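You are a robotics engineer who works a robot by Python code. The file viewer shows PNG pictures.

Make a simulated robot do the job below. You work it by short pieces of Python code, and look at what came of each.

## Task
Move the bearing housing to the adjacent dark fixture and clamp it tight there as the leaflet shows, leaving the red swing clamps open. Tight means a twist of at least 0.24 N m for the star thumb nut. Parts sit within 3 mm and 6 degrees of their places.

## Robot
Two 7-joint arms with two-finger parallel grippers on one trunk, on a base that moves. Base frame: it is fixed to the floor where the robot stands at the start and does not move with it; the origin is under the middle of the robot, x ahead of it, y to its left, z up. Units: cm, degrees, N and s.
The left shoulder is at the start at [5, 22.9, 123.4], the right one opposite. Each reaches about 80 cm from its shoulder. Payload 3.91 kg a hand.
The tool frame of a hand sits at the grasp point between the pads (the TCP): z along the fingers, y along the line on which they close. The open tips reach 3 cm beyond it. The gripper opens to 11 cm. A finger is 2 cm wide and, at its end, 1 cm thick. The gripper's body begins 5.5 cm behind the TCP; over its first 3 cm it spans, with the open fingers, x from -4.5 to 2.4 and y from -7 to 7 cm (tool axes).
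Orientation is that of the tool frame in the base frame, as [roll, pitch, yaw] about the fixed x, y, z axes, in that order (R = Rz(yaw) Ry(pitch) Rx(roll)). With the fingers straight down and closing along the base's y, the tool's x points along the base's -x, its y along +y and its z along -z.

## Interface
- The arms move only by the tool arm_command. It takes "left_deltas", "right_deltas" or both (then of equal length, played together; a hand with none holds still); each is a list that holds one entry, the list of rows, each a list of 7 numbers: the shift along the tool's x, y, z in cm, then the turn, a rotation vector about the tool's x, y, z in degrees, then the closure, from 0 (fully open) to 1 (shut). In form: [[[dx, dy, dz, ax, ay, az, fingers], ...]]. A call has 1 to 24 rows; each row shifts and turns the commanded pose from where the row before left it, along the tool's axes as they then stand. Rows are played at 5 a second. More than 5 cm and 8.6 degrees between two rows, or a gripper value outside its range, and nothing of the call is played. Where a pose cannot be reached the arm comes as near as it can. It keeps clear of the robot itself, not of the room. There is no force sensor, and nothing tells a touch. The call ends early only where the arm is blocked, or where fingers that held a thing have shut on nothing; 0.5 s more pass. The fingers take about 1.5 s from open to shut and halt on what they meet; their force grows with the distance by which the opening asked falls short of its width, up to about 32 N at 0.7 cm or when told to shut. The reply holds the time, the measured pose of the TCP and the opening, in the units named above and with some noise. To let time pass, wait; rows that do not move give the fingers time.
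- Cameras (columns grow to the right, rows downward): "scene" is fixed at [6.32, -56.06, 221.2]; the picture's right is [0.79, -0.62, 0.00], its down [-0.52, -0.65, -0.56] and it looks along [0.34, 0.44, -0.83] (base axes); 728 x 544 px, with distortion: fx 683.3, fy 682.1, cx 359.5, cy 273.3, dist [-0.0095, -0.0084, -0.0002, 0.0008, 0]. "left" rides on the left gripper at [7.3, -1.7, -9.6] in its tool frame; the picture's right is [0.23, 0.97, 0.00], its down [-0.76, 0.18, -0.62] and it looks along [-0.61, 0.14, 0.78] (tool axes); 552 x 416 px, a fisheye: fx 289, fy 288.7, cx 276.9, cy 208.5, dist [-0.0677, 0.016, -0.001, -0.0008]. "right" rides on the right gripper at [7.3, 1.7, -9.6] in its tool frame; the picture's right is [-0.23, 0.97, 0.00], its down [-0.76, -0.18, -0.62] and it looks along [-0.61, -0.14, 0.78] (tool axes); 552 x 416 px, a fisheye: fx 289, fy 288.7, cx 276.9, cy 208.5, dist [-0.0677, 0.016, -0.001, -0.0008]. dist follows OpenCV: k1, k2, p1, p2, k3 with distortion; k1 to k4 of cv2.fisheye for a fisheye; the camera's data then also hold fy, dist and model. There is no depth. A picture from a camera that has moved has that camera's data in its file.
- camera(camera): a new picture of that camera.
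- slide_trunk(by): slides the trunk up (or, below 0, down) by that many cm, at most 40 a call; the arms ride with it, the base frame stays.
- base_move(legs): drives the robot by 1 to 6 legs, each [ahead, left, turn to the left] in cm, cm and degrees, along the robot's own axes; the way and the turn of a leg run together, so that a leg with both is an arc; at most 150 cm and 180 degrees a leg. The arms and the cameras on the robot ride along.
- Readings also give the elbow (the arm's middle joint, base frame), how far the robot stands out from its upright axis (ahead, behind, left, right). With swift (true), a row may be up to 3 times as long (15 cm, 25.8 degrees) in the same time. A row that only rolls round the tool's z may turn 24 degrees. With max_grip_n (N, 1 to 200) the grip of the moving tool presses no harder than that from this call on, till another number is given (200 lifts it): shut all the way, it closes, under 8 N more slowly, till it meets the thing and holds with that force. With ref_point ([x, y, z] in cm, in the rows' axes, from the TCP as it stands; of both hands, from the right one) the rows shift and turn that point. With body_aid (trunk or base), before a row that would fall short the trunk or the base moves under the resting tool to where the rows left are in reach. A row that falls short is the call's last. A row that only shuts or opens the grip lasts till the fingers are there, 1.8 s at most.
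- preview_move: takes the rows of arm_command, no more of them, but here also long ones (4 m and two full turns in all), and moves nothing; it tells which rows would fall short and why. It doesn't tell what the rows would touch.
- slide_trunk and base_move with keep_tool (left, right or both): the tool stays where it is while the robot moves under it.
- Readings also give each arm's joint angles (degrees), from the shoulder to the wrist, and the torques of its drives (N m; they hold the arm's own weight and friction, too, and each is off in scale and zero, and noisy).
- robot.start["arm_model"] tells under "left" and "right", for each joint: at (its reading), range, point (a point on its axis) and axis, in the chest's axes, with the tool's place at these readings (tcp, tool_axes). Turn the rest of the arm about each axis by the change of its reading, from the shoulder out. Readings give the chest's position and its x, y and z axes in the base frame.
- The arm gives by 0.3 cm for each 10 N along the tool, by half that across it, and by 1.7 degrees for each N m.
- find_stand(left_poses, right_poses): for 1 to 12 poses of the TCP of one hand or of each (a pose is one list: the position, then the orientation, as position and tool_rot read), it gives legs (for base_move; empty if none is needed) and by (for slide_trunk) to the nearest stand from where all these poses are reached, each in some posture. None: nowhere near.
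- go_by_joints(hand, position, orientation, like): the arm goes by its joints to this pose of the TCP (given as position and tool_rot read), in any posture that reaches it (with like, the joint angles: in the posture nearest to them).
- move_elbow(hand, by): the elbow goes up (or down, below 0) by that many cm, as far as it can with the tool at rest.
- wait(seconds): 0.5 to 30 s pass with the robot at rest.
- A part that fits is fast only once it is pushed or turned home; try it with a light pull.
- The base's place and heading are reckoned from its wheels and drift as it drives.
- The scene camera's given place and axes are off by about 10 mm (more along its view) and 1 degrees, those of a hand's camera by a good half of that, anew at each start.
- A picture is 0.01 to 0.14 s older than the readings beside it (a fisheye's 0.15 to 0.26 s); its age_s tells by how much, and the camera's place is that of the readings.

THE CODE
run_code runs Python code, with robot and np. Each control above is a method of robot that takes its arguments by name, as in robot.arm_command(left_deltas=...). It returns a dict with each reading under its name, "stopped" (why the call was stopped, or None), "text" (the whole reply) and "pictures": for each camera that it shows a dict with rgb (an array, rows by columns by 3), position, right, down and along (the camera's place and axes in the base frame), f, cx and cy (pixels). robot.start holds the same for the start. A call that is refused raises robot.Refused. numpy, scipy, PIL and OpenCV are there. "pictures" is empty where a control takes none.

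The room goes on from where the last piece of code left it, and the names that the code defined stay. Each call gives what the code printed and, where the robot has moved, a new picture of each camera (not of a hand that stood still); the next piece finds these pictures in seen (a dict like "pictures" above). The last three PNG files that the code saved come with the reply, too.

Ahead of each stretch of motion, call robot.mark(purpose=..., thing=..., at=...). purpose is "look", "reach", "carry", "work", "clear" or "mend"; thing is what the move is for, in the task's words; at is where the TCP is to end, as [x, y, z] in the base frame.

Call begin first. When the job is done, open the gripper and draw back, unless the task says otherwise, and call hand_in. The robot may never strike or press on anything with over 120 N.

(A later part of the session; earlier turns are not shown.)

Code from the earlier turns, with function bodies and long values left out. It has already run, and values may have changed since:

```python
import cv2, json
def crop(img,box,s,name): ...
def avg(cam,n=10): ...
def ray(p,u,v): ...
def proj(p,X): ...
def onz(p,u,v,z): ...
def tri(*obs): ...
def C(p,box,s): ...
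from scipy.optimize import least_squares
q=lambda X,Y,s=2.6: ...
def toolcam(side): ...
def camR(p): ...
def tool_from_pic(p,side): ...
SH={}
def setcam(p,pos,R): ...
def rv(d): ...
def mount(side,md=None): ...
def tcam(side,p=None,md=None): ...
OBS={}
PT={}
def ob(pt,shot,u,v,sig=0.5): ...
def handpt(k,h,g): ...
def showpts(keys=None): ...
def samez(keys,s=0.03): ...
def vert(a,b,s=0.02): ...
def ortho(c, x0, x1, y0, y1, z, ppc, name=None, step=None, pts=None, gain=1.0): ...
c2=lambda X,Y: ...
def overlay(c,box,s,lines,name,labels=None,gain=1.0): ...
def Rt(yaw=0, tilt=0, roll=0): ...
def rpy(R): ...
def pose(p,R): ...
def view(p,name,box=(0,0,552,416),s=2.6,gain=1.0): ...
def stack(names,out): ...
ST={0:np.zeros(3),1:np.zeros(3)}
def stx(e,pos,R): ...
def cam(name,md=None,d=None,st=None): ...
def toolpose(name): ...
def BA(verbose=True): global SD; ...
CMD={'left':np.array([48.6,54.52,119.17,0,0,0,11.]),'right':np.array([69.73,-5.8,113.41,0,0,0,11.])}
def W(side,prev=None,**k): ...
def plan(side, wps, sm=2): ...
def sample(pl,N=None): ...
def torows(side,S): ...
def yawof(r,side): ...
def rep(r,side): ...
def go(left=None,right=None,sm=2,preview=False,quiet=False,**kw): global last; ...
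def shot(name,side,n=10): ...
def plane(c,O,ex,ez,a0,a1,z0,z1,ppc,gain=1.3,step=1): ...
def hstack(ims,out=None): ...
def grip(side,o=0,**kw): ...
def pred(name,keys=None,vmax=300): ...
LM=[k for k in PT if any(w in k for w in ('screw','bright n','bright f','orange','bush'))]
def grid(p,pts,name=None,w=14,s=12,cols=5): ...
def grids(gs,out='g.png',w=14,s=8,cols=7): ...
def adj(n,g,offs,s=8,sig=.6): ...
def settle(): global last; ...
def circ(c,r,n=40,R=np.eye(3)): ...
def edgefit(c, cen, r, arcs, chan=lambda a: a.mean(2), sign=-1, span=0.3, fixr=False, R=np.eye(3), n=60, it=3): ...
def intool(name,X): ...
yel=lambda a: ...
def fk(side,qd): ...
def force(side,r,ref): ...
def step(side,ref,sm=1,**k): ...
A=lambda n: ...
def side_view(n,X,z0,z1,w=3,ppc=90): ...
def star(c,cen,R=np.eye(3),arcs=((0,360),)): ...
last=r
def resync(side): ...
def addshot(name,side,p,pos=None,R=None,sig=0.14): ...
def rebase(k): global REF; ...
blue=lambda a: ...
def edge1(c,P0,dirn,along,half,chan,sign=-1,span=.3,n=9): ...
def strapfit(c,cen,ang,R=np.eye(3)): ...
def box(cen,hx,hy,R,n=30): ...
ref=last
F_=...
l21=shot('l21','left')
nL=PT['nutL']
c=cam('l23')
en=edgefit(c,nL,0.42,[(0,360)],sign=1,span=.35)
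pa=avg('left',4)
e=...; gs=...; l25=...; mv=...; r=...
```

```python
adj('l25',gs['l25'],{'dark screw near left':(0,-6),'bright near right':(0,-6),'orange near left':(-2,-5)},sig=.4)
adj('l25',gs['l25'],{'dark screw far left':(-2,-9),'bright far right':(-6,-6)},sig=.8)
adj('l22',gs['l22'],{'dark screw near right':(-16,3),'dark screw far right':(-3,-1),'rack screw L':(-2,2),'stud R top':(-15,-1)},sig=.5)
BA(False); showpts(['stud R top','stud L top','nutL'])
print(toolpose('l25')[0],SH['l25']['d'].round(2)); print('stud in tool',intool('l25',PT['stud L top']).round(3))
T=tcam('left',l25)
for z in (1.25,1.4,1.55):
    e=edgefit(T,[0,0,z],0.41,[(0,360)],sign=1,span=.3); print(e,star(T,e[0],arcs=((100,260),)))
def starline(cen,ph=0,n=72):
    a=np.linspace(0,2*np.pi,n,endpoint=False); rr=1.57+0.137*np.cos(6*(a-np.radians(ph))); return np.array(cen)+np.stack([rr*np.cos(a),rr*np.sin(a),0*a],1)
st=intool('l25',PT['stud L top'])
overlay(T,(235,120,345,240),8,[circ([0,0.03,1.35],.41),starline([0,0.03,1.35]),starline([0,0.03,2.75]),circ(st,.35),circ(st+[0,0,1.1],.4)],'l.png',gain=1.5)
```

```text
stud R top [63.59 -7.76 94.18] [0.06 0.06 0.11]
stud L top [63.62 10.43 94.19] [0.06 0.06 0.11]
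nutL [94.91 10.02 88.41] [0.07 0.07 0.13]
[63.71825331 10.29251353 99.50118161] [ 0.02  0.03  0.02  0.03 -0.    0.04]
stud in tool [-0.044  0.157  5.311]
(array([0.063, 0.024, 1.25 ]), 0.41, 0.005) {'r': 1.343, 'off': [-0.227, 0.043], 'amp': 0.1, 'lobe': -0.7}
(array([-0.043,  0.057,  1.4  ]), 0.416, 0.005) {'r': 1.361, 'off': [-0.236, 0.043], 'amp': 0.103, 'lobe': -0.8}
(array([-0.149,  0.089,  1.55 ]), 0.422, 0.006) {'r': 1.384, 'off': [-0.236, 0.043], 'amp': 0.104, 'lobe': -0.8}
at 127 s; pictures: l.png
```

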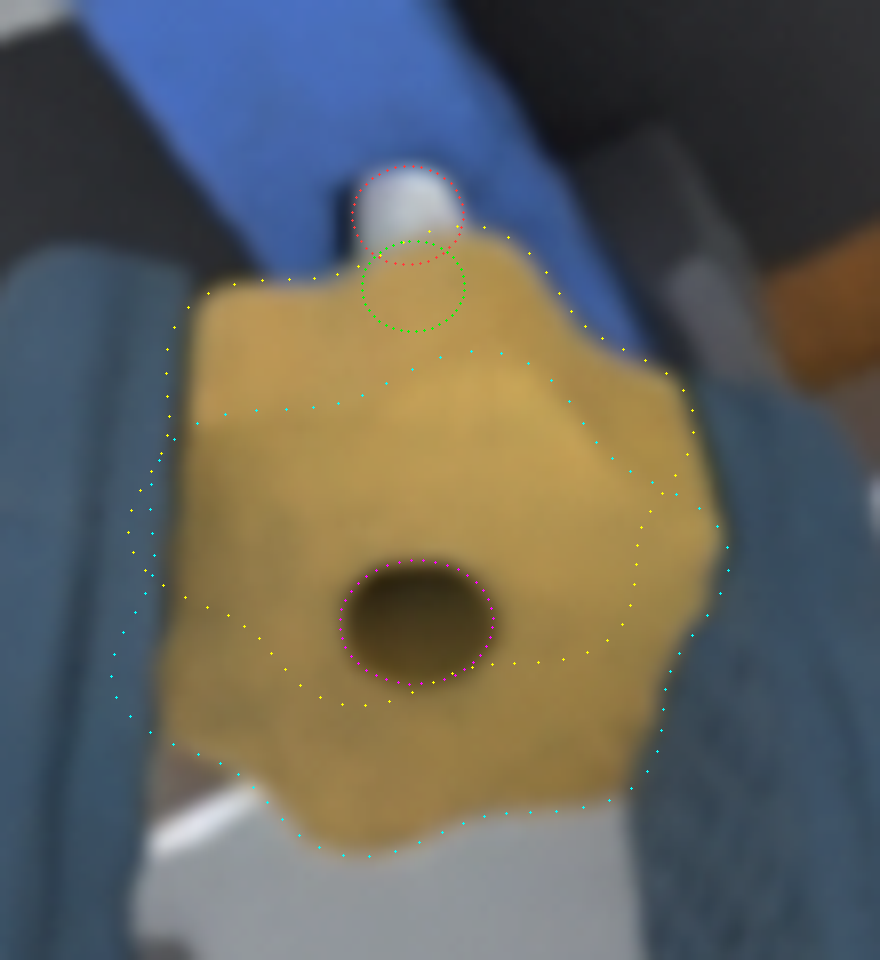

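```python
ref=last
robot.mark(purpose='work',thing='star thumb nut onto the left stud',at=[63.5,10.62,97.4])
r=go([dict(p=[63.5,10.62,98.5],v=0.5),dict(z=97.6,v=0.4)],sm=1,quiet=True); F_=force('left',r,ref); print(F_,np.array(r['left_position'])-CMD['left'][:3])
for z in (97.35,97.1,96.85):
    if F_[2]<-4.5: break
    F_=step('left',ref,z=z)
l26=shot('l26','left'); view(l26,'l.png',(180,90,400,260),5,1.5)
print(edgefit(tcam('left',l26),[0,0,1.35],0.41,[(0,360)],sign=1,span=.3))
```

```text
[-1.2 -1.1 -1.4] [ 0.14 -0.24 -0.03]
cmd [63.5  10.62 97.35 45.  ] err [ 0.12 -0.13  0.09] [ 0. -0.  0.] F [-2.5 -2.  -3.6] t7 -0.08 open 2.82
cmd [63.5  10.62 97.1  45.  ] err [ 0.12 -0.13  0.34] [ 0.   0.1 -0.1] F [ -2.1  -3.7 -12.5] t7 0.05 open 2.82
l26 pic-cmd [array([ 0.13, -0.13,  0.48])] read-cmd [ 0.12 -0.13  0.34] rot [-0.07 -0.09  0.06]
(array([0.008, 0.037, 1.35 ]), 0.411, 0.004)
at 130 s; pictures: scene, left, l.png
```

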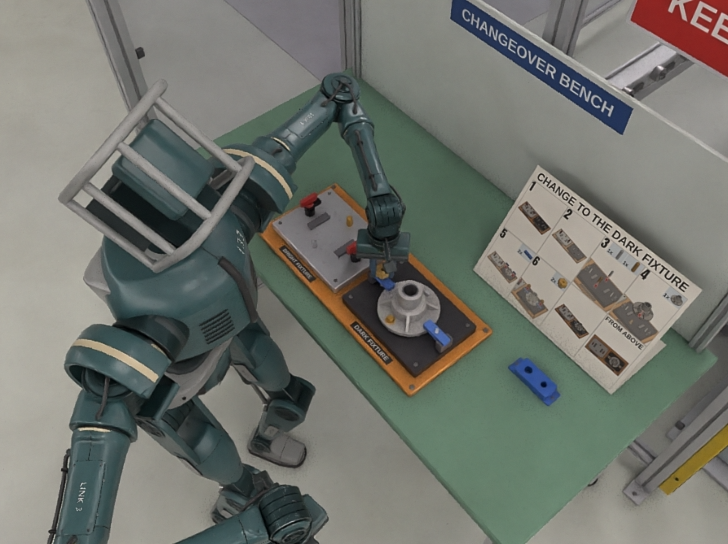

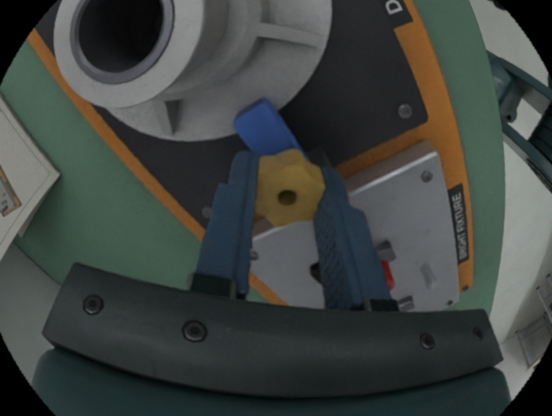

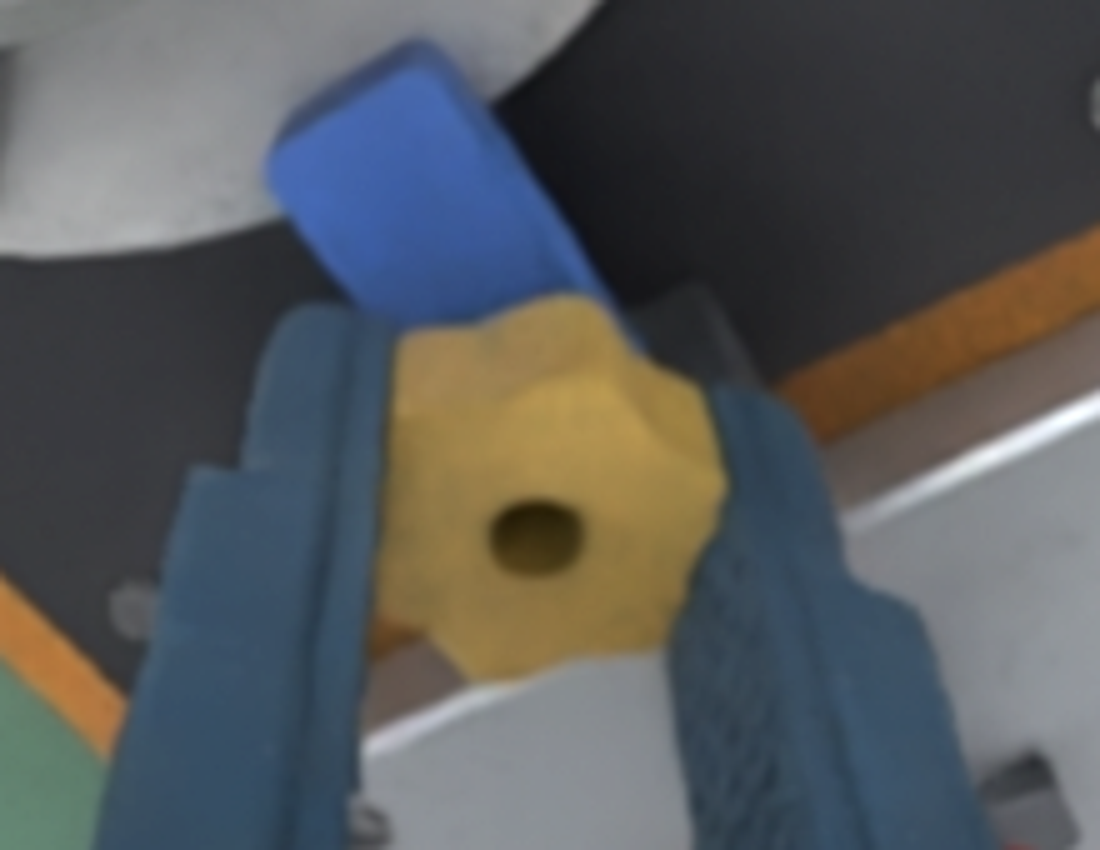

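```python
robot.mark(purpose='work',thing='screw down the left star thumb nut',at=[63.52,10.64,97.15])
r=go([dict(p=[63.52,10.64,97.17],yaw=40,n=1),dict(yaw=-55,w=19)],sm=0,quiet=True)
def stat(side,ref):
    r=last; pp=tool_from_pic(robot.camera(camera=side)['pictures'][side],side)[0]
    print('cmd',CMD[side][:4].round(2),'pos',((np.array(r[side+'_position'])+pp)/2).round(2),(yawof(r,side)-CMD[side][3:6]).round(1),'F',force(side,r,ref),'t7',r[side+'_joint torques'][6],'open',r[side+'_opening'],'j7',r[side+'_joint angles'][6],r['stopped'] or '')
    return r[side+'_joint torques'][6]
t=stat('left',ref)
for y in (-155,-255):
    if abs(t)>0.22: break
    go([dict(yaw=y,w=20)],sm=0,quiet=True); t=stat('left',ref)
```

```text
cmd [ 63.52  10.64  97.17 -55.  ] pos [63.64 10.38 97.56] [ 0.2  0.1 -0.2] F [-2.   0.2 -7.6] t7 -0.06 open 2.82 j7 59.1 
cmd [  63.52   10.64   97.17 -155.  ] pos [63.49 10.48 97.47] [ 0. -0.  0.] F [ 0.4  0.3 -8.5] t7 -0.09 open 2.82 j7 -40.9 
cmd [  63.52   10.64   97.17 -255.  ] pos [63.5  10.49 97.45] [ 0.2 -0.   0.1] F [-1.2 -1.3 -6.2] t7 -0.08 open 2.82 j7 -140.7
at 135 s; pictures: scene, left
```

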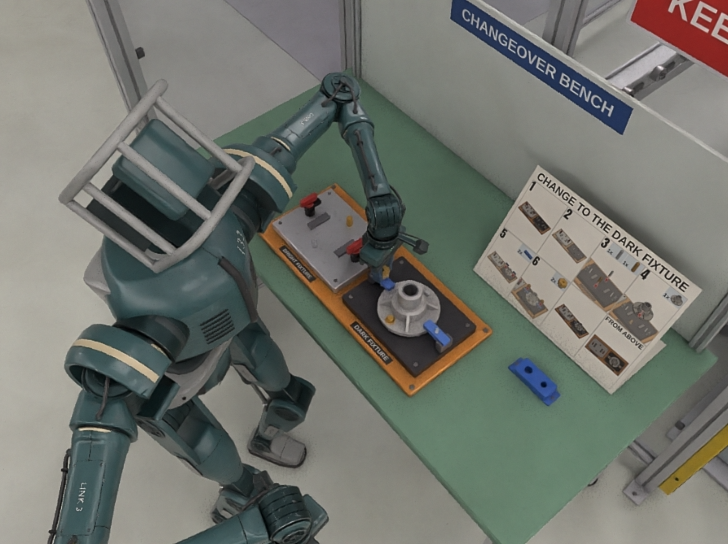

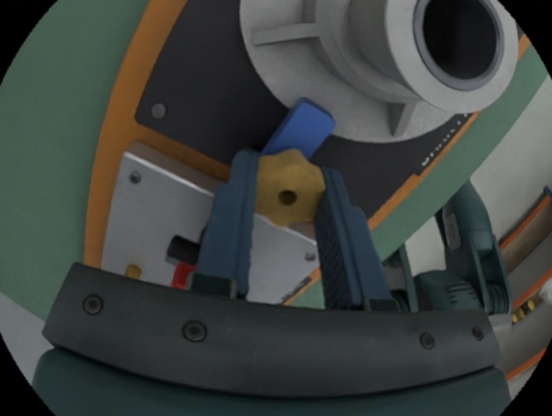

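```python
go([dict(z=97.62,v=0.3)],sm=1,quiet=True); stat('left',ref)
```

```text
cmd [  63.52   10.64   97.62 -255.  ] pos [63.49 10.49 97.45] [ 0.2 -0.   0.1] F [-0.3  0.9  6.6] t7 -0.03 open 2.82 j7 -140.7
at 135 s; pictures: scene
```

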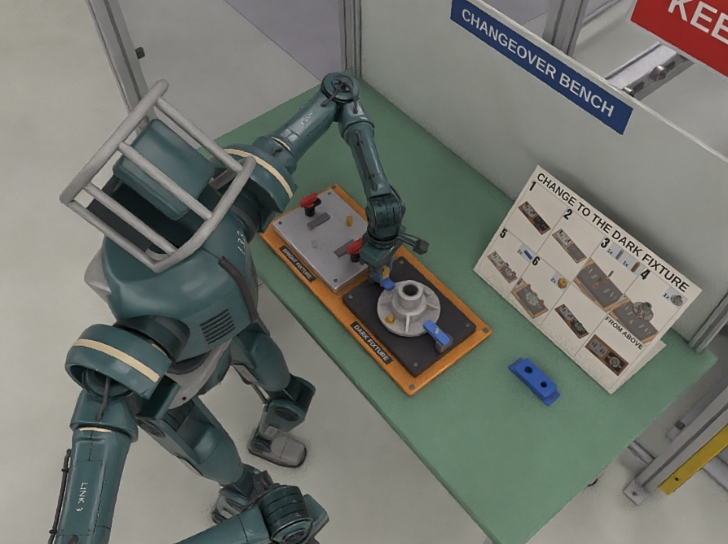

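```python
def spin(side,y,w=22):
    return go(**{side:[dict(yaw=y,w=w)]},sm=1,quiet=True)
def rewind(side,y,z):
    go(**{side:[dict(z=z,n=1),dict(o=4.5,n=2)]},sm=0,quiet=True)
    spin(side,y,23.5)
    grip(side,quiet=True)
rewind('left',45,97.35); stat('left',ref)
l27=shot('l27','left'); print(edgefit(tcam('left',l27),[0,0,1.35],0.41,[(0,360)],sign=1,span=.3))
for y in (-105,-255):
    spin('left',y); t=stat('left',ref)
    if abs(t)>0.2: break
def track(a,b,uv,w=9):
    # sub-pixel place in b of the patch round uv in a
    A_=cv2.getRectSubPix(a['rgb'].mean(2).astype(np.float32),(2*w+1,2*w+1),tuple(map(float,uv))); B=cv2.getRectSubPix(b['rgb'].mean(2).astype(np.float32),(2*w+21,2*w+21),tuple(map(float,uv)))
    m=cv2.matchTemplate(cv2.resize(B,None,fx=8,fy=8,interpolation=cv2.INTER_CUBIC),cv2.resize(A_,None,fx=8,fy=8,interpolation=cv2.INTER_CUBIC),cv2.TM_CCOEFF_NORMED)
    _,v,_,l=cv2.minMaxLoc(m); return np.array(uv)+np.array(l)/8-10,v
def relmove(na,b,Xs):
    ca=cam(na); uv=proj(ca,Xs); tr=[track(SH[na]['p'],b,u) for u in uv]; ub=np.array([t[0] for t in tr]); p,R=toolpose(na); piv=p+R@[0,0,2]
    def f(x):
        Q=rv(x[3:]); return np.concatenate([(proj(setcam(ca,piv+Q@(ca['position']-piv)+x[:3],Q@camR(ca)),Xs)-ub).ravel()/0.2,x[3:]/0.3])
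    s=least_squares(f,np.zeros(6),loss='soft_l1'); return s.x.round(3),round(s.cost,1),[round(t[1],2) for t in tr]
c=cam('l26'); XL=[PT['dark screw near left'],PT['bright near right'],onz(c,62,175,85.9),onz(c,421,122,89.9),onz(c,170,130,92),onz(c,437,152,89.9)]
print(relmove('l26',l27,XL))
```

```text
cmd [63.52 10.64 97.35 45.  ] pos [63.53 10.47 97.41] [ 0.3  0.1 -0.2] F [-0.  -0.3 -1.7] t7 0.0 open 2.82 j7 159.3 
l27 pic-cmd [array([ 0.03, -0.11,  0.13])] read-cmd [-0.02 -0.23 -0.01] rot [ 0.03 -0.04  0.22]
(array([-0.054,  0.043,  1.35 ]), 0.414, 0.008)
cmd [  63.52   10.64   97.35 -105.  ] pos [63.54 10.39 97.28] [-0.1  0.1 -0.2] F [2.  2.6 5.2] t7 0.09 open 2.85 j7 8.9 
cmd [  63.52   10.64   97.35 -255.  ] pos [63.51 10.52 97.26] [-0.1 -0.1  0.2] F [0.1 0.  4.6] t7 -0.04 open 2.85 j7 -141.0 
(array([-0.019, -0.008, -0.144, -0.028, -0.054,  0.255]), np.float64(4.4), [0.95, 0.99, 0.99, 0.99, 0.98, 0.98])
at 145 s; pictures: scene
```

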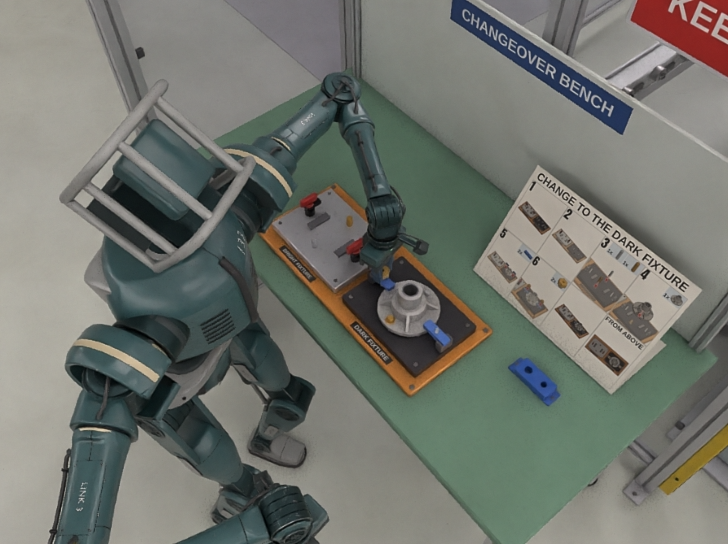

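```python
rewind('left',45,97.17); stat('left',ref)
l28=shot('l28','left'); print(edgefit(tcam('left',l28),[0,0,1.35],0.41,[(0,360)],sign=1,span=.3),relmove('l26',l28,XL))
for y in (-75,-135,-195,-255):
    spin('left',y); t=stat('left',ref)
    if abs(t)>0.18: break
```

```text
cmd [63.52 10.64 97.17 45.  ] pos [63.64 10.58 97.21] [ 0.3 -0.2 -0.1] F [-1.7  1.4 -0.3] t7 -0.02 open 2.82 j7 159.0 
l28 pic-cmd [array([0.15, 0.09, 0.11])] read-cmd [ 0.09 -0.2  -0.03] rot [-0.34  0.01  0.3 ]
(array([-0.027,  0.06 ,  1.35 ]), 0.418, 0.005) (array([ 0.043,  0.029, -0.331, -0.041,  0.025,  0.266]), np.float64(6.5), [0.95, 0.98, 0.99, 0.99, 0.97, 0.99])
cmd [ 63.52  10.64  97.17 -75.  ] pos [63.58 10.26 97.13] [ 0.1  0.1 -0.2] F [-0.9  3.5  2.4] t7 -0.1 open 2.84 j7 38.9 
cmd [  63.52   10.64   97.17 -135.  ] pos [63.58 10.37 97.15] [ 0.1  0.3 -0. ] F [-0.3  4.7  1.3] t7 -0.05 open 2.84 j7 -21.0 
cmd [  63.52   10.64   97.17 -195.  ] pos [63.41 10.43 97.13] [ 0.   0.3 -0. ] F [0.7 2.7 1.9] t7 -0.02 open 2.84 j7 -81.0 
cmd [  63.52   10.64   97.17 -255.  ] pos [63.56 10.47 97.05] [0.2 0.2 0. ] F [-0.5  0.4  0.2] t7 0.0 open 2.84 j7 -140.9
at 155 s; pictures: scene
```

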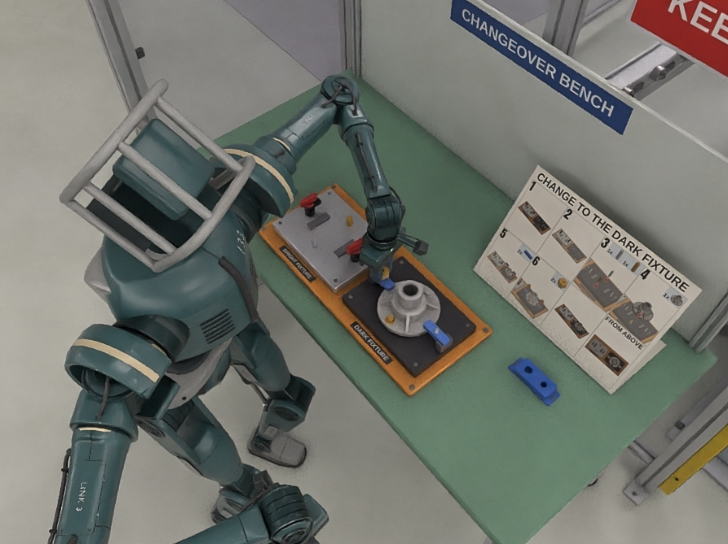

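```python
rewind('left',45,97.05); stat('left',ref)
l29=shot('l29','left'); print(edgefit(tcam('left',l29),[0,0,1.35],0.41,[(0,360)],sign=1,span=.3),relmove('l26',l29,XL))
for y in (0,-45,-90,-135,-175,-215,-255):
    spin('left',y); t=stat('left',ref)
    if abs(t)>0.18: break
```

```text
cmd [63.52 10.64 97.05 45.  ] pos [63.55 10.52 97.12] [ 0.2 -0.1 -0.2] F [-2.   2.6 -0.9] t7 0.04 open 2.83 j7 159.0 
l29 pic-cmd [array([ 0.03, -0.08,  0.16])] read-cmd [ 0.03 -0.16 -0.01] rot [-0.21 -0.05  0.24]
(array([-0.068,  0.058,  1.35 ]), 0.403, 0.011) (array([ 0.022, -0.002, -0.462, -0.016,  0.028,  0.231]), np.float64(5.1), [0.94, 0.97, 0.99, 0.99, 0.96, 0.99])
cmd [63.52 10.64 97.05  0.  ] pos [63.63 10.52 97.02] [ 0.1 -0.1 -0.2] F [-2.   2.2  1.1] t7 -0.05 open 2.77 j7 113.9 
cmd [ 63.52  10.64  97.05 -45.  ] pos [63.66 10.41 97.03] [ 0.  -0.1 -0.3] F [-1.9  5.4  1.7] t7 -0.03 open 2.77 j7 68.7 
cmd [ 63.52  10.64  97.05 -90.  ] pos [63.59 10.32 97.09] [ 0.2 -0.  -0.1] F [-0.5  4.4  3.1] t7 -0.05 open 2.77 j7 24.0 
cmd [  63.52   10.64   97.05 -135.  ] pos [63.53 10.41 97.02] [ 0.2 -0.1 -0.1] F [-0.3  3.8 -1.4] t7 -0.02 open 2.77 j7 -20.9 
cmd [  63.52   10.64   97.05 -175.  ] pos [63.51 10.4  97.  ] [ 0.1  0.1 -0. ] F [1.1 3.1 1.1] t7 -0.06 open 2.77 j7 -61.1 
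cmd [  63.52   10.64   97.05 -215.  ] pos [63.53 10.44 96.95] [ 0.2  0.1 -0.1] F [0.7 2.9 2.3] t7 -0.07 open 2.77 j7 -101.0 
cmd [  63.52   10.64   97.05 -255.  ] pos [63.55 10.5  96.93] [-0.1  0.2 -0.1] F [-0.3  1.3  1. ] t7 -0.07 open 2.77 j7 -141.0
at 167 s; pictures: scene
```

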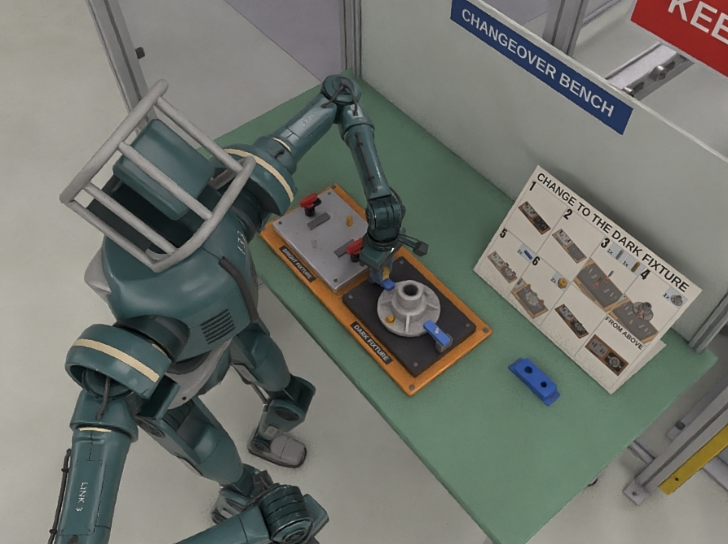

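```python
rewind('left',45,96.95); stat('left',ref)
l30=shot('l30','left'); print(edgefit(tcam('left',l30),[0,0,1.35],0.41,[(0,360)],sign=1,span=.3),relmove('l26',l30,XL))
for y in (0,-45,-90,-135,-175,-215,-255):
    spin('left',y); t=stat('left',ref)
    if abs(t)>0.18: break
```

```text
cmd [63.52 10.64 96.95 45.  ] pos [63.7  10.52 97.  ] [ 0.3  0.1 -0.3] F [-1.4  2.2 -0.9] t7 0.02 open 2.85 j7 159.2 
l30 pic-cmd [array([ 0.2 , -0.03,  0.16])] read-cmd [ 0.16 -0.2  -0.07] rot [-0.2  -0.18  0.37]
(array([-0.032,  0.057,  1.35 ]), 0.414, 0.007) (array([ 0.044,  0.009, -0.533, -0.085, -0.138,  0.353]), np.float64(4.8), [0.94, 0.96, 0.99, 0.99, 0.96, 0.99])
cmd [63.52 10.64 96.95  0.  ] pos [63.7  10.41 97.  ] [ 0.6 -0.  -0.3] F [-2.1  2.3 -0.5] t7 -0.11 open 2.82 j7 114.1 
cmd [ 63.52  10.64  96.95 -45.  ] pos [63.65 10.39 96.96] [ 0.5 -0.  -0.2] F [-0.6  4.1 -1.3] t7 -0.08 open 2.82 j7 68.8 
cmd [ 63.52  10.64  96.95 -90.  ] pos [63.54 10.35 97.  ] [ 0.3  0.2 -0.3] F [ 0.2  5.8 -0.6] t7 -0.03 open 2.82 j7 24.0 
cmd [  63.52   10.64   96.95 -135.  ] pos [63.39 10.33 96.99] [ 0.4  0.3 -0.1] F [2.4 4.2 1.5] t7 -0.05 open 2.82 j7 -20.9 
cmd [  63.52   10.64   96.95 -175.  ] pos [63.55 10.42 96.95] [0.2 0.2 0. ] F [1.9 4.4 1.7] t7 -0.07 open 2.82 j7 -60.9 
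cmd [  63.52   10.64   96.95 -215.  ] pos [63.48 10.52 96.91] [ 1.  -0.   0.1] F [0.3 2.9 3.1] t7 -0.35 open 2.82 j7 -99.9
at 178 s; pictures: scene, left
```

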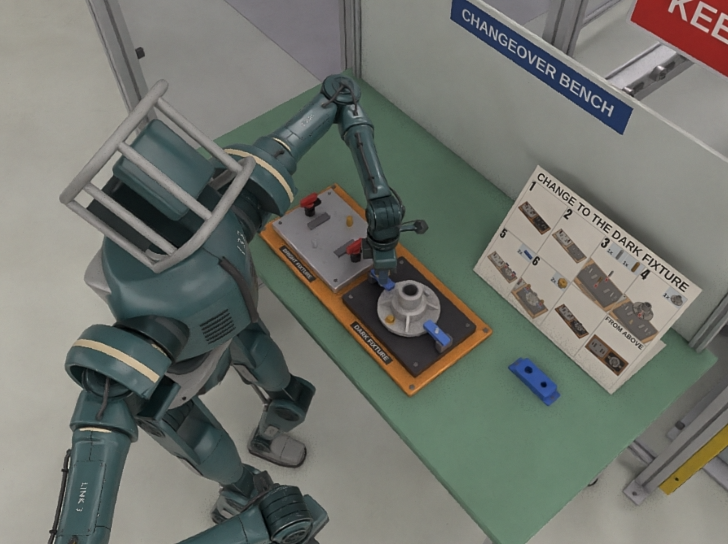

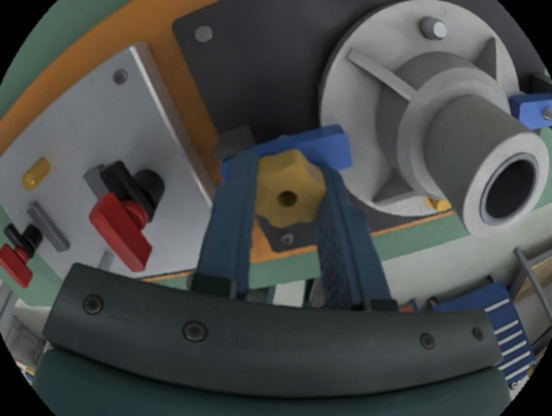

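```python
for i in range(6):
    go([dict(yaw=CMD['left'][3]-4,w=4)],sm=0,quiet=True); t=stat('left',ref)
    if abs(t)>0.5: break
settle(); stat('left',ref)
l31=shot('l31','left')
overlay(tcam('left',l31),(200,100,380,250),6,[starline([0,0.04,1.32]),starline([0,0.04,2.75])],'l.png',gain=1.5)
```

```text
cmd [  63.52   10.64   96.95 -219.  ] pos [63.52 10.48 96.89] [1.  0.1 0.1] F [1.  3.2 2.5] t7 -0.44 open 2.83 j7 -104.0 
cmd [  63.52   10.64   96.95 -223.  ] pos [63.55 10.49 96.9 ] [0.8 0.2 0.1] F [2.3 2.3 1.7] t7 -0.53 open 2.83 j7 -108.1 
cmd [  63.52   10.64   96.95 -223.  ] pos [63.5 10.5 96.9] [ 0.6 -0.   0.1] F [2.6 2.  2. ] t7 -0.25 open 2.83 j7 -108.4 
l31 pic-cmd [array([-0.03, -0.06, -0.02])] read-cmd [ 0.   -0.22 -0.09] rot [-0.06 -0.02  0.56]
at 180 s; pictures: scene, left, l.png
```

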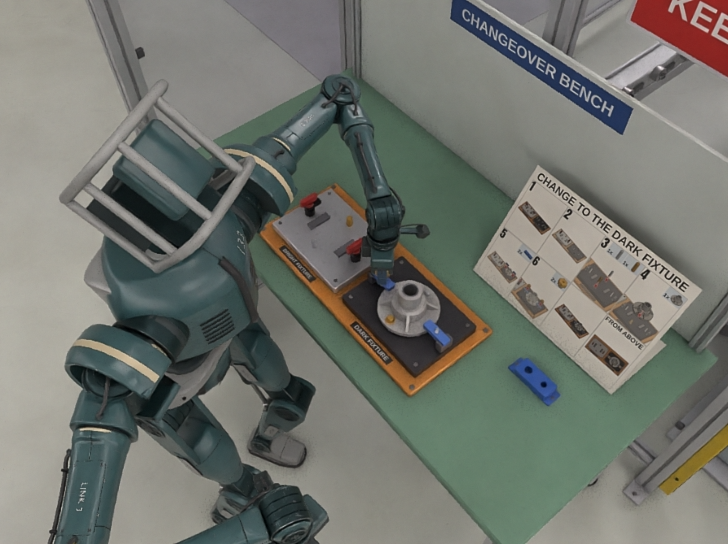

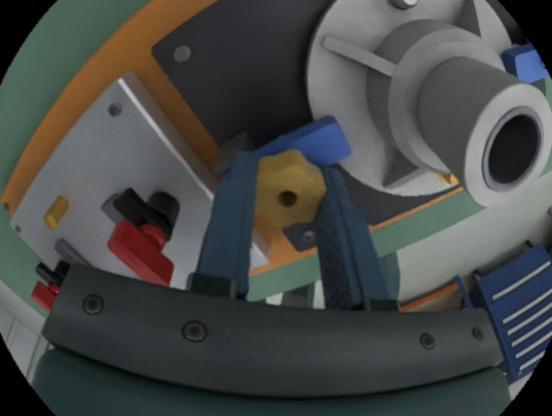

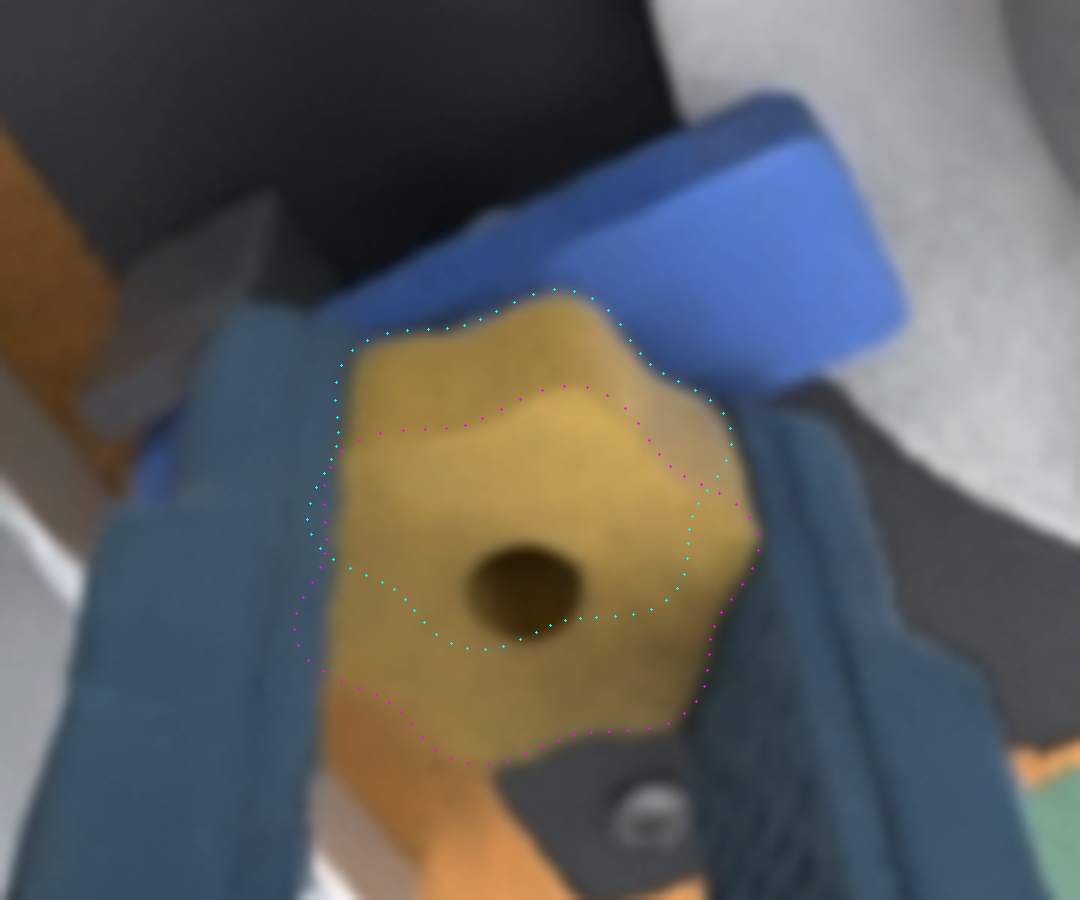

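```python
settle(); t=stat('left',ref)
if abs(t)>0.2:
    go([dict(yaw=CMD['left'][3]-5,w=5)],sm=0,quiet=True); t=stat('left',ref)
robot.mark(purpose='clear',thing='left star thumb nut',at=[66,27,108])
go([dict(o=4.5,n=2)],sm=0,quiet=True); stat('left',ref)
l32=shot('l32','left')
mv=[dict(z=103,v=3),dict(p=[69,25,109],yaw=-150)]
go(mv,preview=True); r=go(mv); settle(); l33=shot('l33','left')
a=overlay(tcam('left',l32),(200,100,380,250),4,[starline([0,0.04,1.35])],None,gain=1.5)
u,v=proj(cam('l33'),PT['stud L top'])[0]
b=overlay(cam('l33'),(int(u)-60,int(v)-50,int(u)+60,int(v)+50),6,[],None,gain=1.7); hstack([a,b],'l.png')
```

```text
cmd [  63.52   10.64   96.95 -223.  ] pos [63.51 10.5  96.9 ] [ 0.5 -0.   0.1] F [1.  1.5 2.1] t7 -0.44 open 2.83 j7 -108.5 
cmd [  63.52   10.64   96.95 -228.  ] pos [63.53 10.46 96.91] [ 1.5 -0.   0.1] F [2.5 2.1 3.2] t7 -0.51 open 2.83 j7 -112.7 
cmd [  63.52   10.64   96.95 -228.  ] pos [63.69 10.46 96.99] [0.3 0.1 0.1] F [-0.2  0.4  0.3] t7 -0.01 open 4.5 j7 -114.0 
l32 pic-cmd [array([ 0.23, -0.1 ,  0.05])] read-cmd [ 0.11 -0.26  0.03] rot [0.03 0.07 0.48]
14 every row is in reach
left cmd [  69.    25.   109.  -150.     0.     0.     4.5] err [ 0.11 -0.14 -0.09] [ 0.5 -0.   0.2] open 4.5 
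   q [66.7, 126.7, -65.5, 139.6, 103.0, -82.8, -73.1] tq [-1.26, 3.54, 4.82, -0.99, 0.04, -0.12, 0.07] stop None
l33 pic-cmd [array([ 0.08,  0.05, -0.  ])] read-cmd [ 0.16 -0.12 -0.1 ] rot [-0.26 -0.06  0.36]
at 186 s; pictures: scene, left, l.png
```

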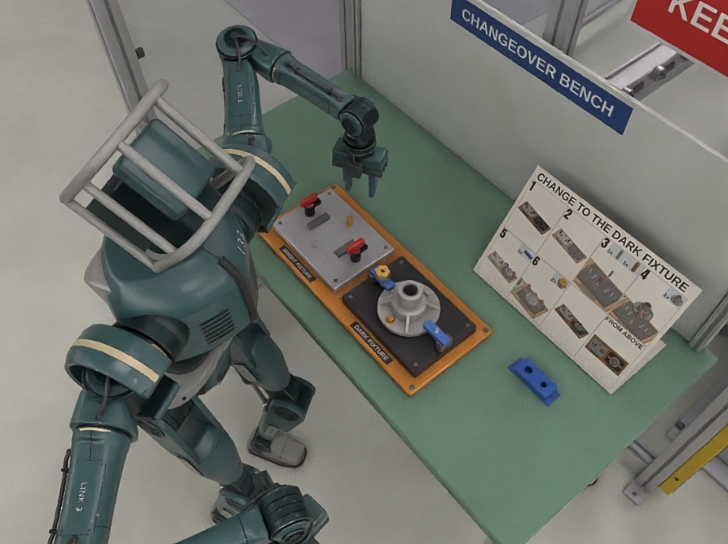

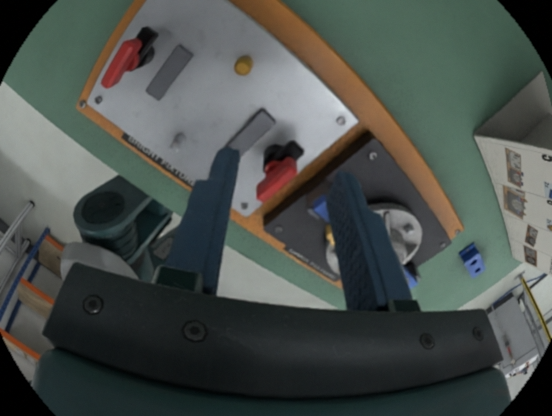

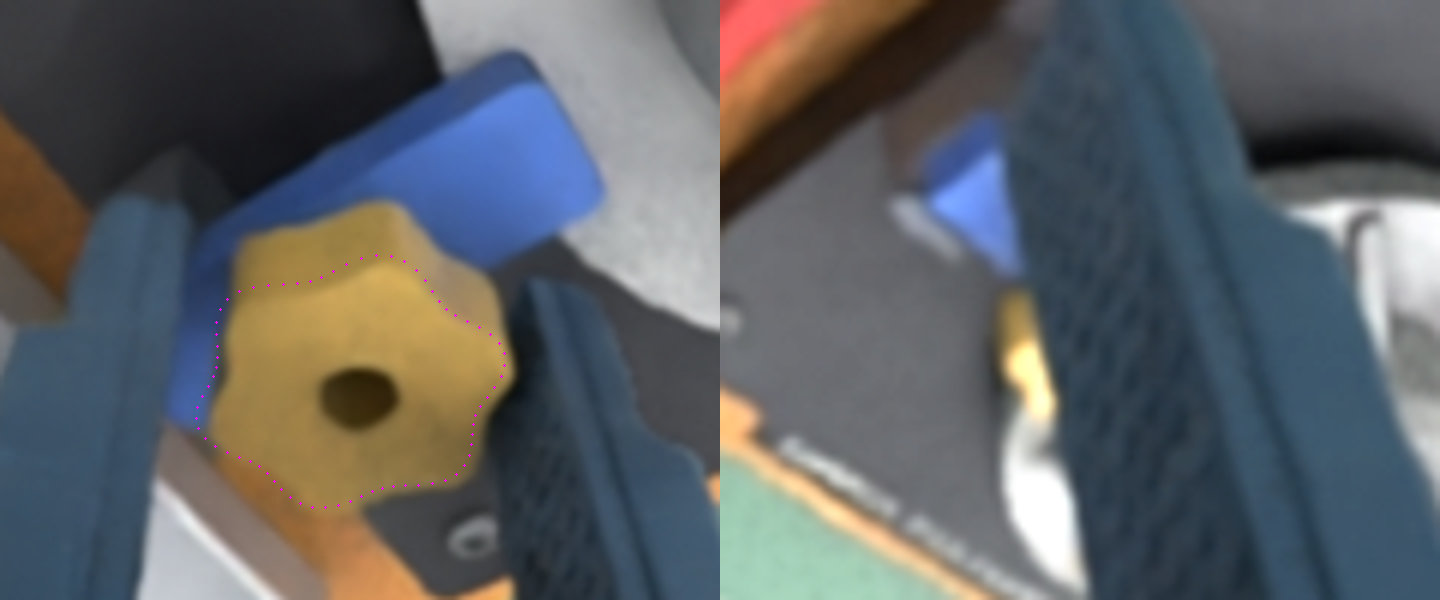

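```python
sR=PT['stud R top']
robot.mark(purpose='carry',thing='second star thumb nut',at=[float(sR[0]),float(sR[1]),100.6])
r=robot.base_move(legs=[[0,0,42]]); last=r; print(r['text'])
STAND=3; ST[3]=np.zeros(3)
CMD['left'][3]+=42; CMD['right'][3]+=42
resync('left'); resync('right')
mv=[dict(p=[sR[0],sR[1]-1,105],yaw=6),dict(p=[sR[0],sR[1],100.6],yaw=12,v=2)]
go(right=mv,preview=True)
```

```text
clock: 187.8
left_position: [53.96, 55.71, 108.9]
left_tool_rot: [179.6, 0.1, 73.2]
left_opening: 4.5
left_joint angles: [66.7, 126.7, -65.6, 139.6, 103.0, -82.7, -73.4]
left_joint torques: [-1.31, 3.29, 4.63, -1.13, -0.05, -0.08, -0.01]
left_elbow: [27.98, 70.89, 131.22]
right_position: [48.85, -20.35, 105.17]
right_tool_rot: [179.9, 0.0, 141.4]
right_opening: 2.8
right_joint angles: [84.7, 71.9, -83.1, 119.3, -90.6, 92.3, -112.4]
right_joint torques: [8.96, 0.27, 7.69, 1.18, 0.15, -0.04, -0.15]
right_elbow: [21.61, -33.34, 122.63]
trunk travel left (down, up): [-45.6, 4.7]
robot x, y, heading: [22.01, 20.75, -18.3]
stands out: [43.1, 29.5, 55.3, 58.1]
chest position: [22.29, 21.17, 123.68]
chest axes: [[0.9489, -0.3156, 0.0], [0.3156, 0.9489, -0.0002], [0.0001, 0.0002, 1.0]]
left [  53.91   55.75  108.88 -106.77    0.      0.      4.5 ]
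right [ 48.77 -20.46 105.11 -38.62   0.     0.     0.  ]
10 every row is in reach
at 188 s; pictures: scene, right, left
```

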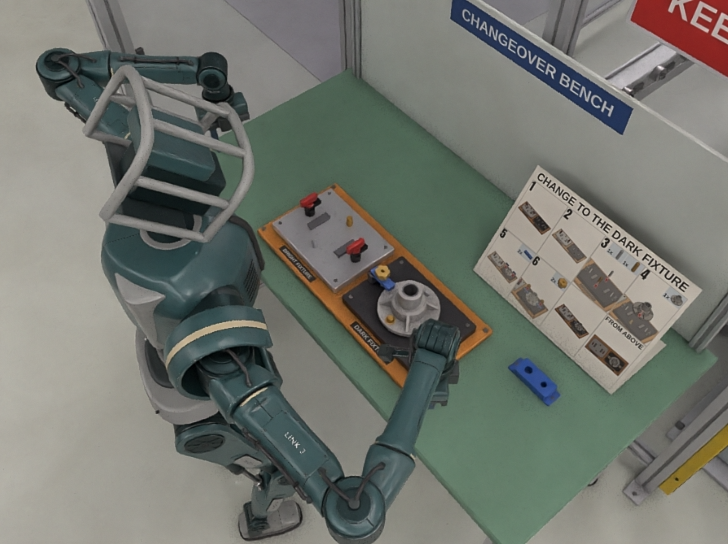

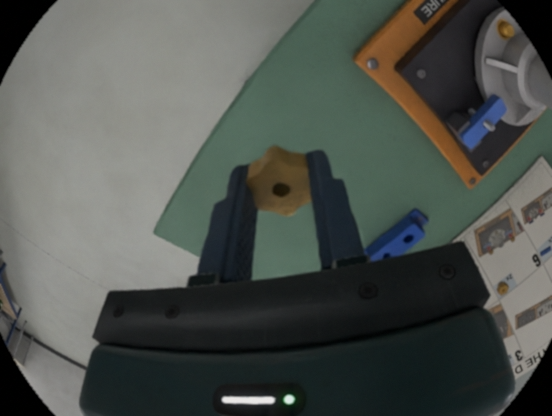

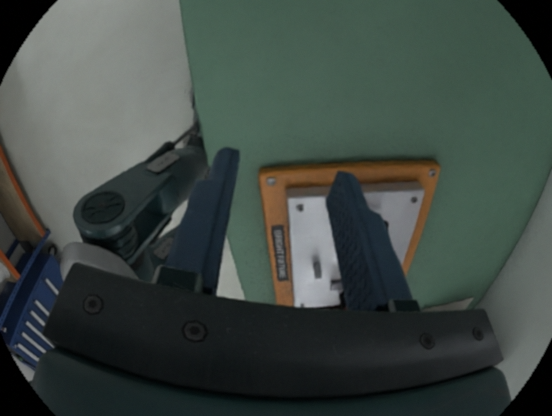

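```python
r14=shot('r14','right'); l34=shot('l34','left')
gs={'r14':pred('r14',['orange near right','dark screw near right','dark screw far right','orange far right','stud R top']),'l34':pred('l34',['orange near left','orange far left','bright near left','bright far left'])}; grids(gs,w=22,s=6,cols=5)
```

```text
r14 pic-cmd [array([-0.08, -0.11, -0.06])] read-cmd [0.08 0.11 0.06] rot [-0.02 -0.08 -0.02]
l34 pic-cmd [array([-0.05,  0.04, -0.02])] read-cmd [ 0.05 -0.04  0.02] rot [-0.23 -0.21  0.03]
at 188 s; pictures: g.png
```

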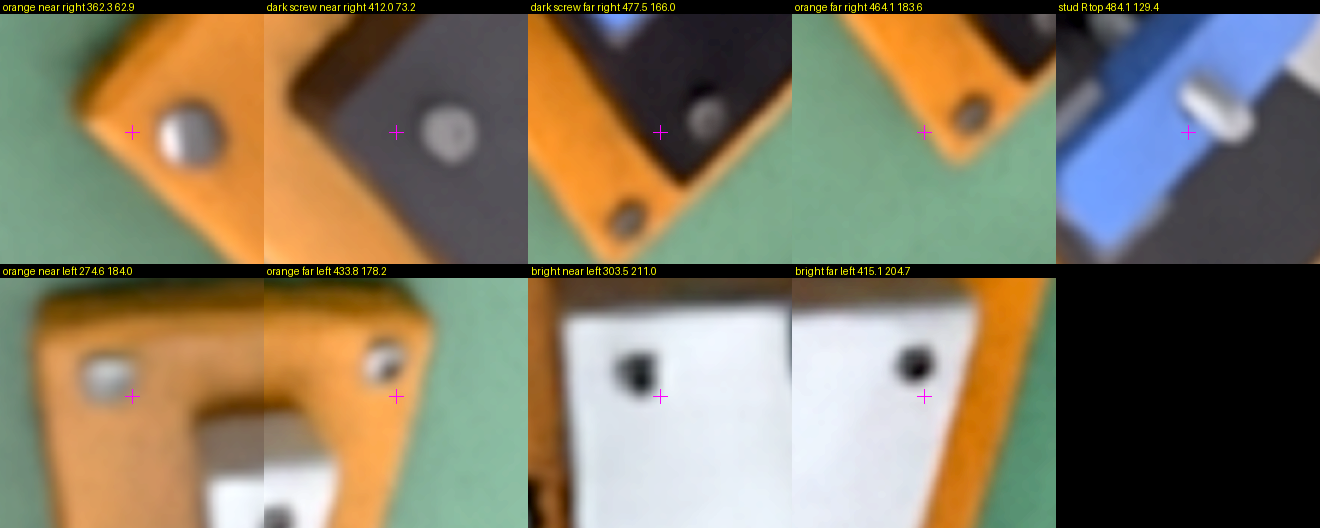

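```python
adj('r14',gs['r14'],dict(zip(gs['r14'],[(57,4),(54,1),(47,-12),(48,-18),(48,-8)])),s=6,sig=.6)
adj('l34',gs['l34'],dict(zip(gs['l34'],[(-25,-19),(-12,-34),(-23,-22),(-9,-32)])),s=6,sig=.6)
for n in ('r14','l34'): SH[n].update(sig=.3,asig=.4)
BA(False); rebase(3); BA(False); print(ST); sR=PT['stud R top']; print(sR)
robot.mark(purpose='carry',thing='second star thumb nut',at=[float(sR[0]),float(sR[1]),100.2])
r=go(right=[dict(p=[sR[0],sR[1]-1,105],yaw=6),dict(p=[sR[0],sR[1],100.2],yaw=12,v=2)]); settle()
r15=shot('r15','right'); view(r15,'r.png',(0,0,552,310),2.6,1.3)
gs={'r15':pred('r15',LM+['stud R top'],265)}; grids(gs)
```

```text
{0: array([0.45276719, 0.6633389 , 0.81136364]), 1: array([0.11846618, 0.46511435, 0.72334467]), 2: array([0.20862331, 0.65075438, 1.21955139]), 3: array([0., 0., 0.])}
[64.18301456 -7.09184521 94.17718424]
right cmd [ 64.18  -7.09 100.2   12.     0.     0.     0.  ] err [ 0.08 -0.03  0.07] [-0.3  0.1  0.2] open 2.8 
   q [82.5, 33.5, -87.6, 93.0, -96.3, 88.4, -150.8] tq [13.77, -0.64, 8.73, 1.56, 0.14, 0.04, -0.15] stop None
r15 pic-cmd [array([-0.13, -0.02,  0.09])] read-cmd [ 0.08 -0.02  0.06] rot [ 0.1  -0.   -0.36]
at 191 s; pictures: scene, right, r.png, g.png
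```

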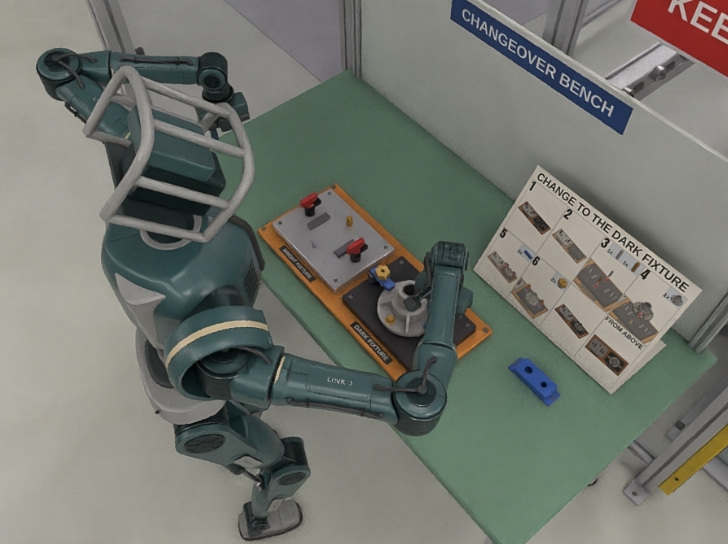

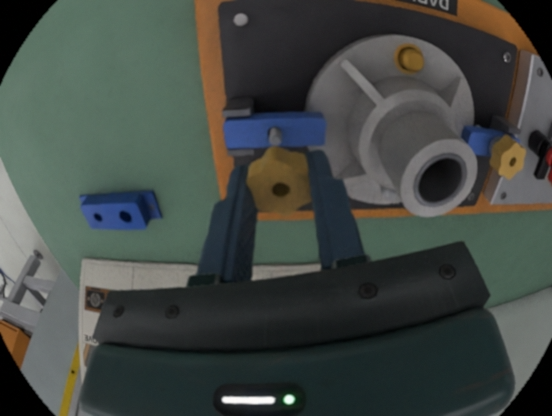

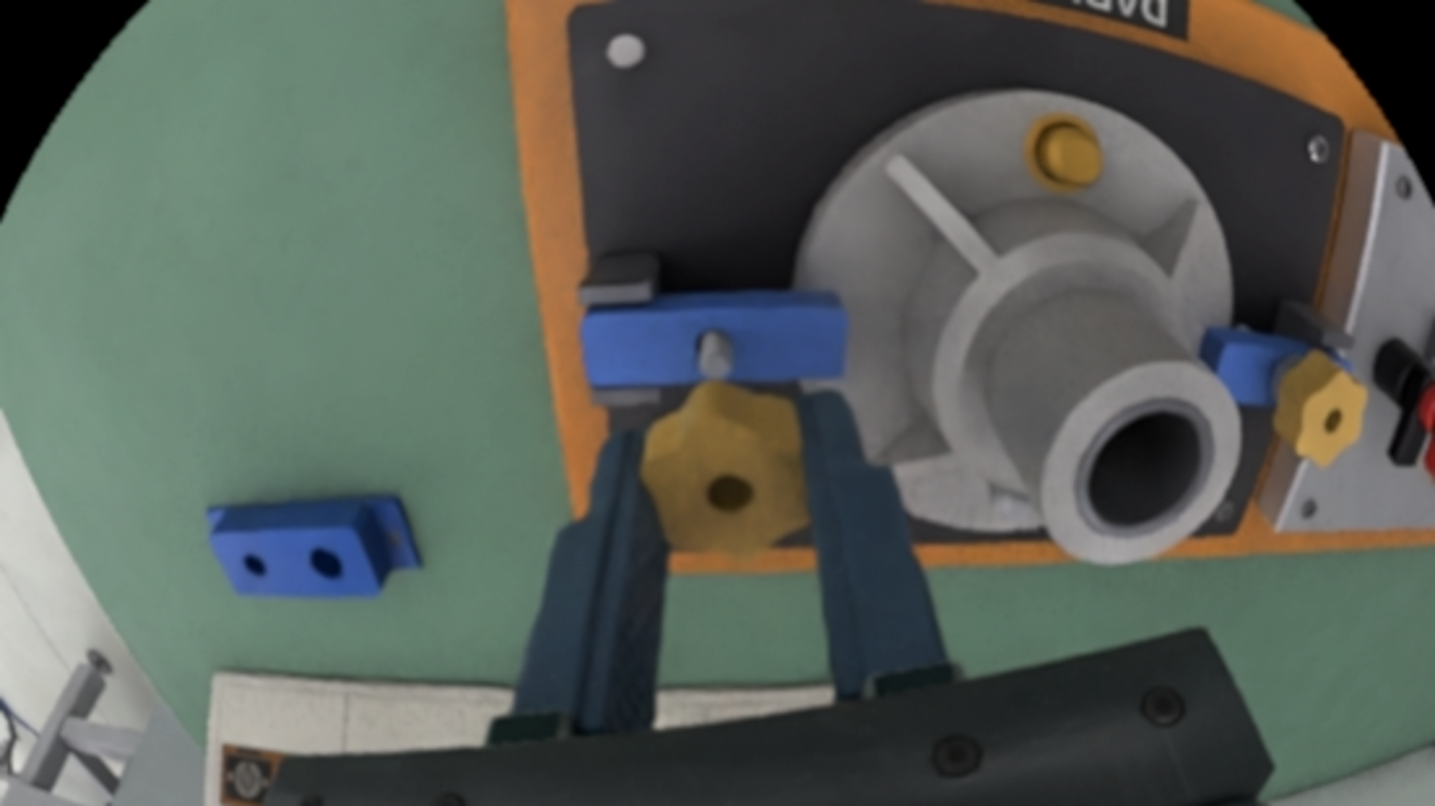

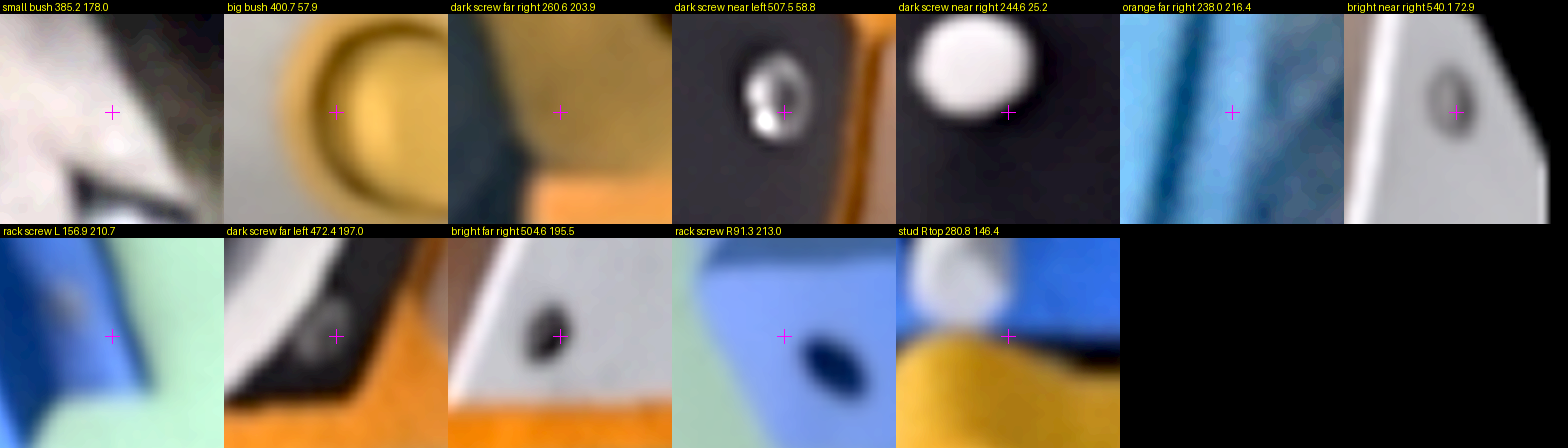

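```python
for k in OBS:
    for n in ('r14','l34'): OBS[k].pop(n,None)
adj('r15',gs['r15'],{'dark screw near left':(-6,-15),'dark screw near right':(-36,-48),'bright near right':(-3,-10),'rack screw L':(-44,-30),'dark screw far left':(-11,-6),'bright far right':(-13,-2),'stud R top':(-48,-50)},sig=.5)
BA(False); print(ST[2]); showpts(['stud R top'])
st=intool('r15',PT['stud R top']); print(toolpose('r15')[0],SH['r15']['d'].round(2),'stud in tool',st.round(3))
T=tcam('right',r15)
for z in (1.3,1.45,1.6): print(edgefit(T,[0,0,z],0.41,[(0,360)],sign=1,span=.3))
a=overlay(T,(230,105,330,225),7,[circ([0,-0.02,1.45],.41),starline([0,-0.02,1.45]),starline([0,-0.02,2.85]),circ(st,.35),circ(st+[0,0,1.1],.4)],None,gain=1.5)
b=overlay(cam('r15'),(450,100,550,200),8,[],None,gain=1.7); hstack([a,b],'r.png')
c=cam('r15'); o,d=ray(c,*q(1333,420)); sL=PT['stud L top']; tt=((sL-o)[:2]@d[:2])/(d[:2]@d[:2]); print('left nut top',o+tt*d,sL)
```

```text
[-0.01941744  0.29410575  0.45009375]
stud R top [63.71 -7.46 94.18] [0.14 0.14 0.11]
[ 64.15478823  -7.12692466 100.19181322] [-0.   -0.01 -0.08 -0.02  0.01 -0.  ] stud in tool [ 0.506 -0.249  6.013]
(array([ 0.122, -0.024,  1.3  ]), 0.409, 0.007)
(array([ 0.017, -0.047,  1.45 ]), 0.414, 0.007)
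(array([-0.087, -0.07 ,  1.6  ]), 0.42, 0.007)
left nut top [63.62010166 10.72028679 95.68223697] [63.59449919 10.73116954 94.19311082]
at 191 s; pictures: r.png
```

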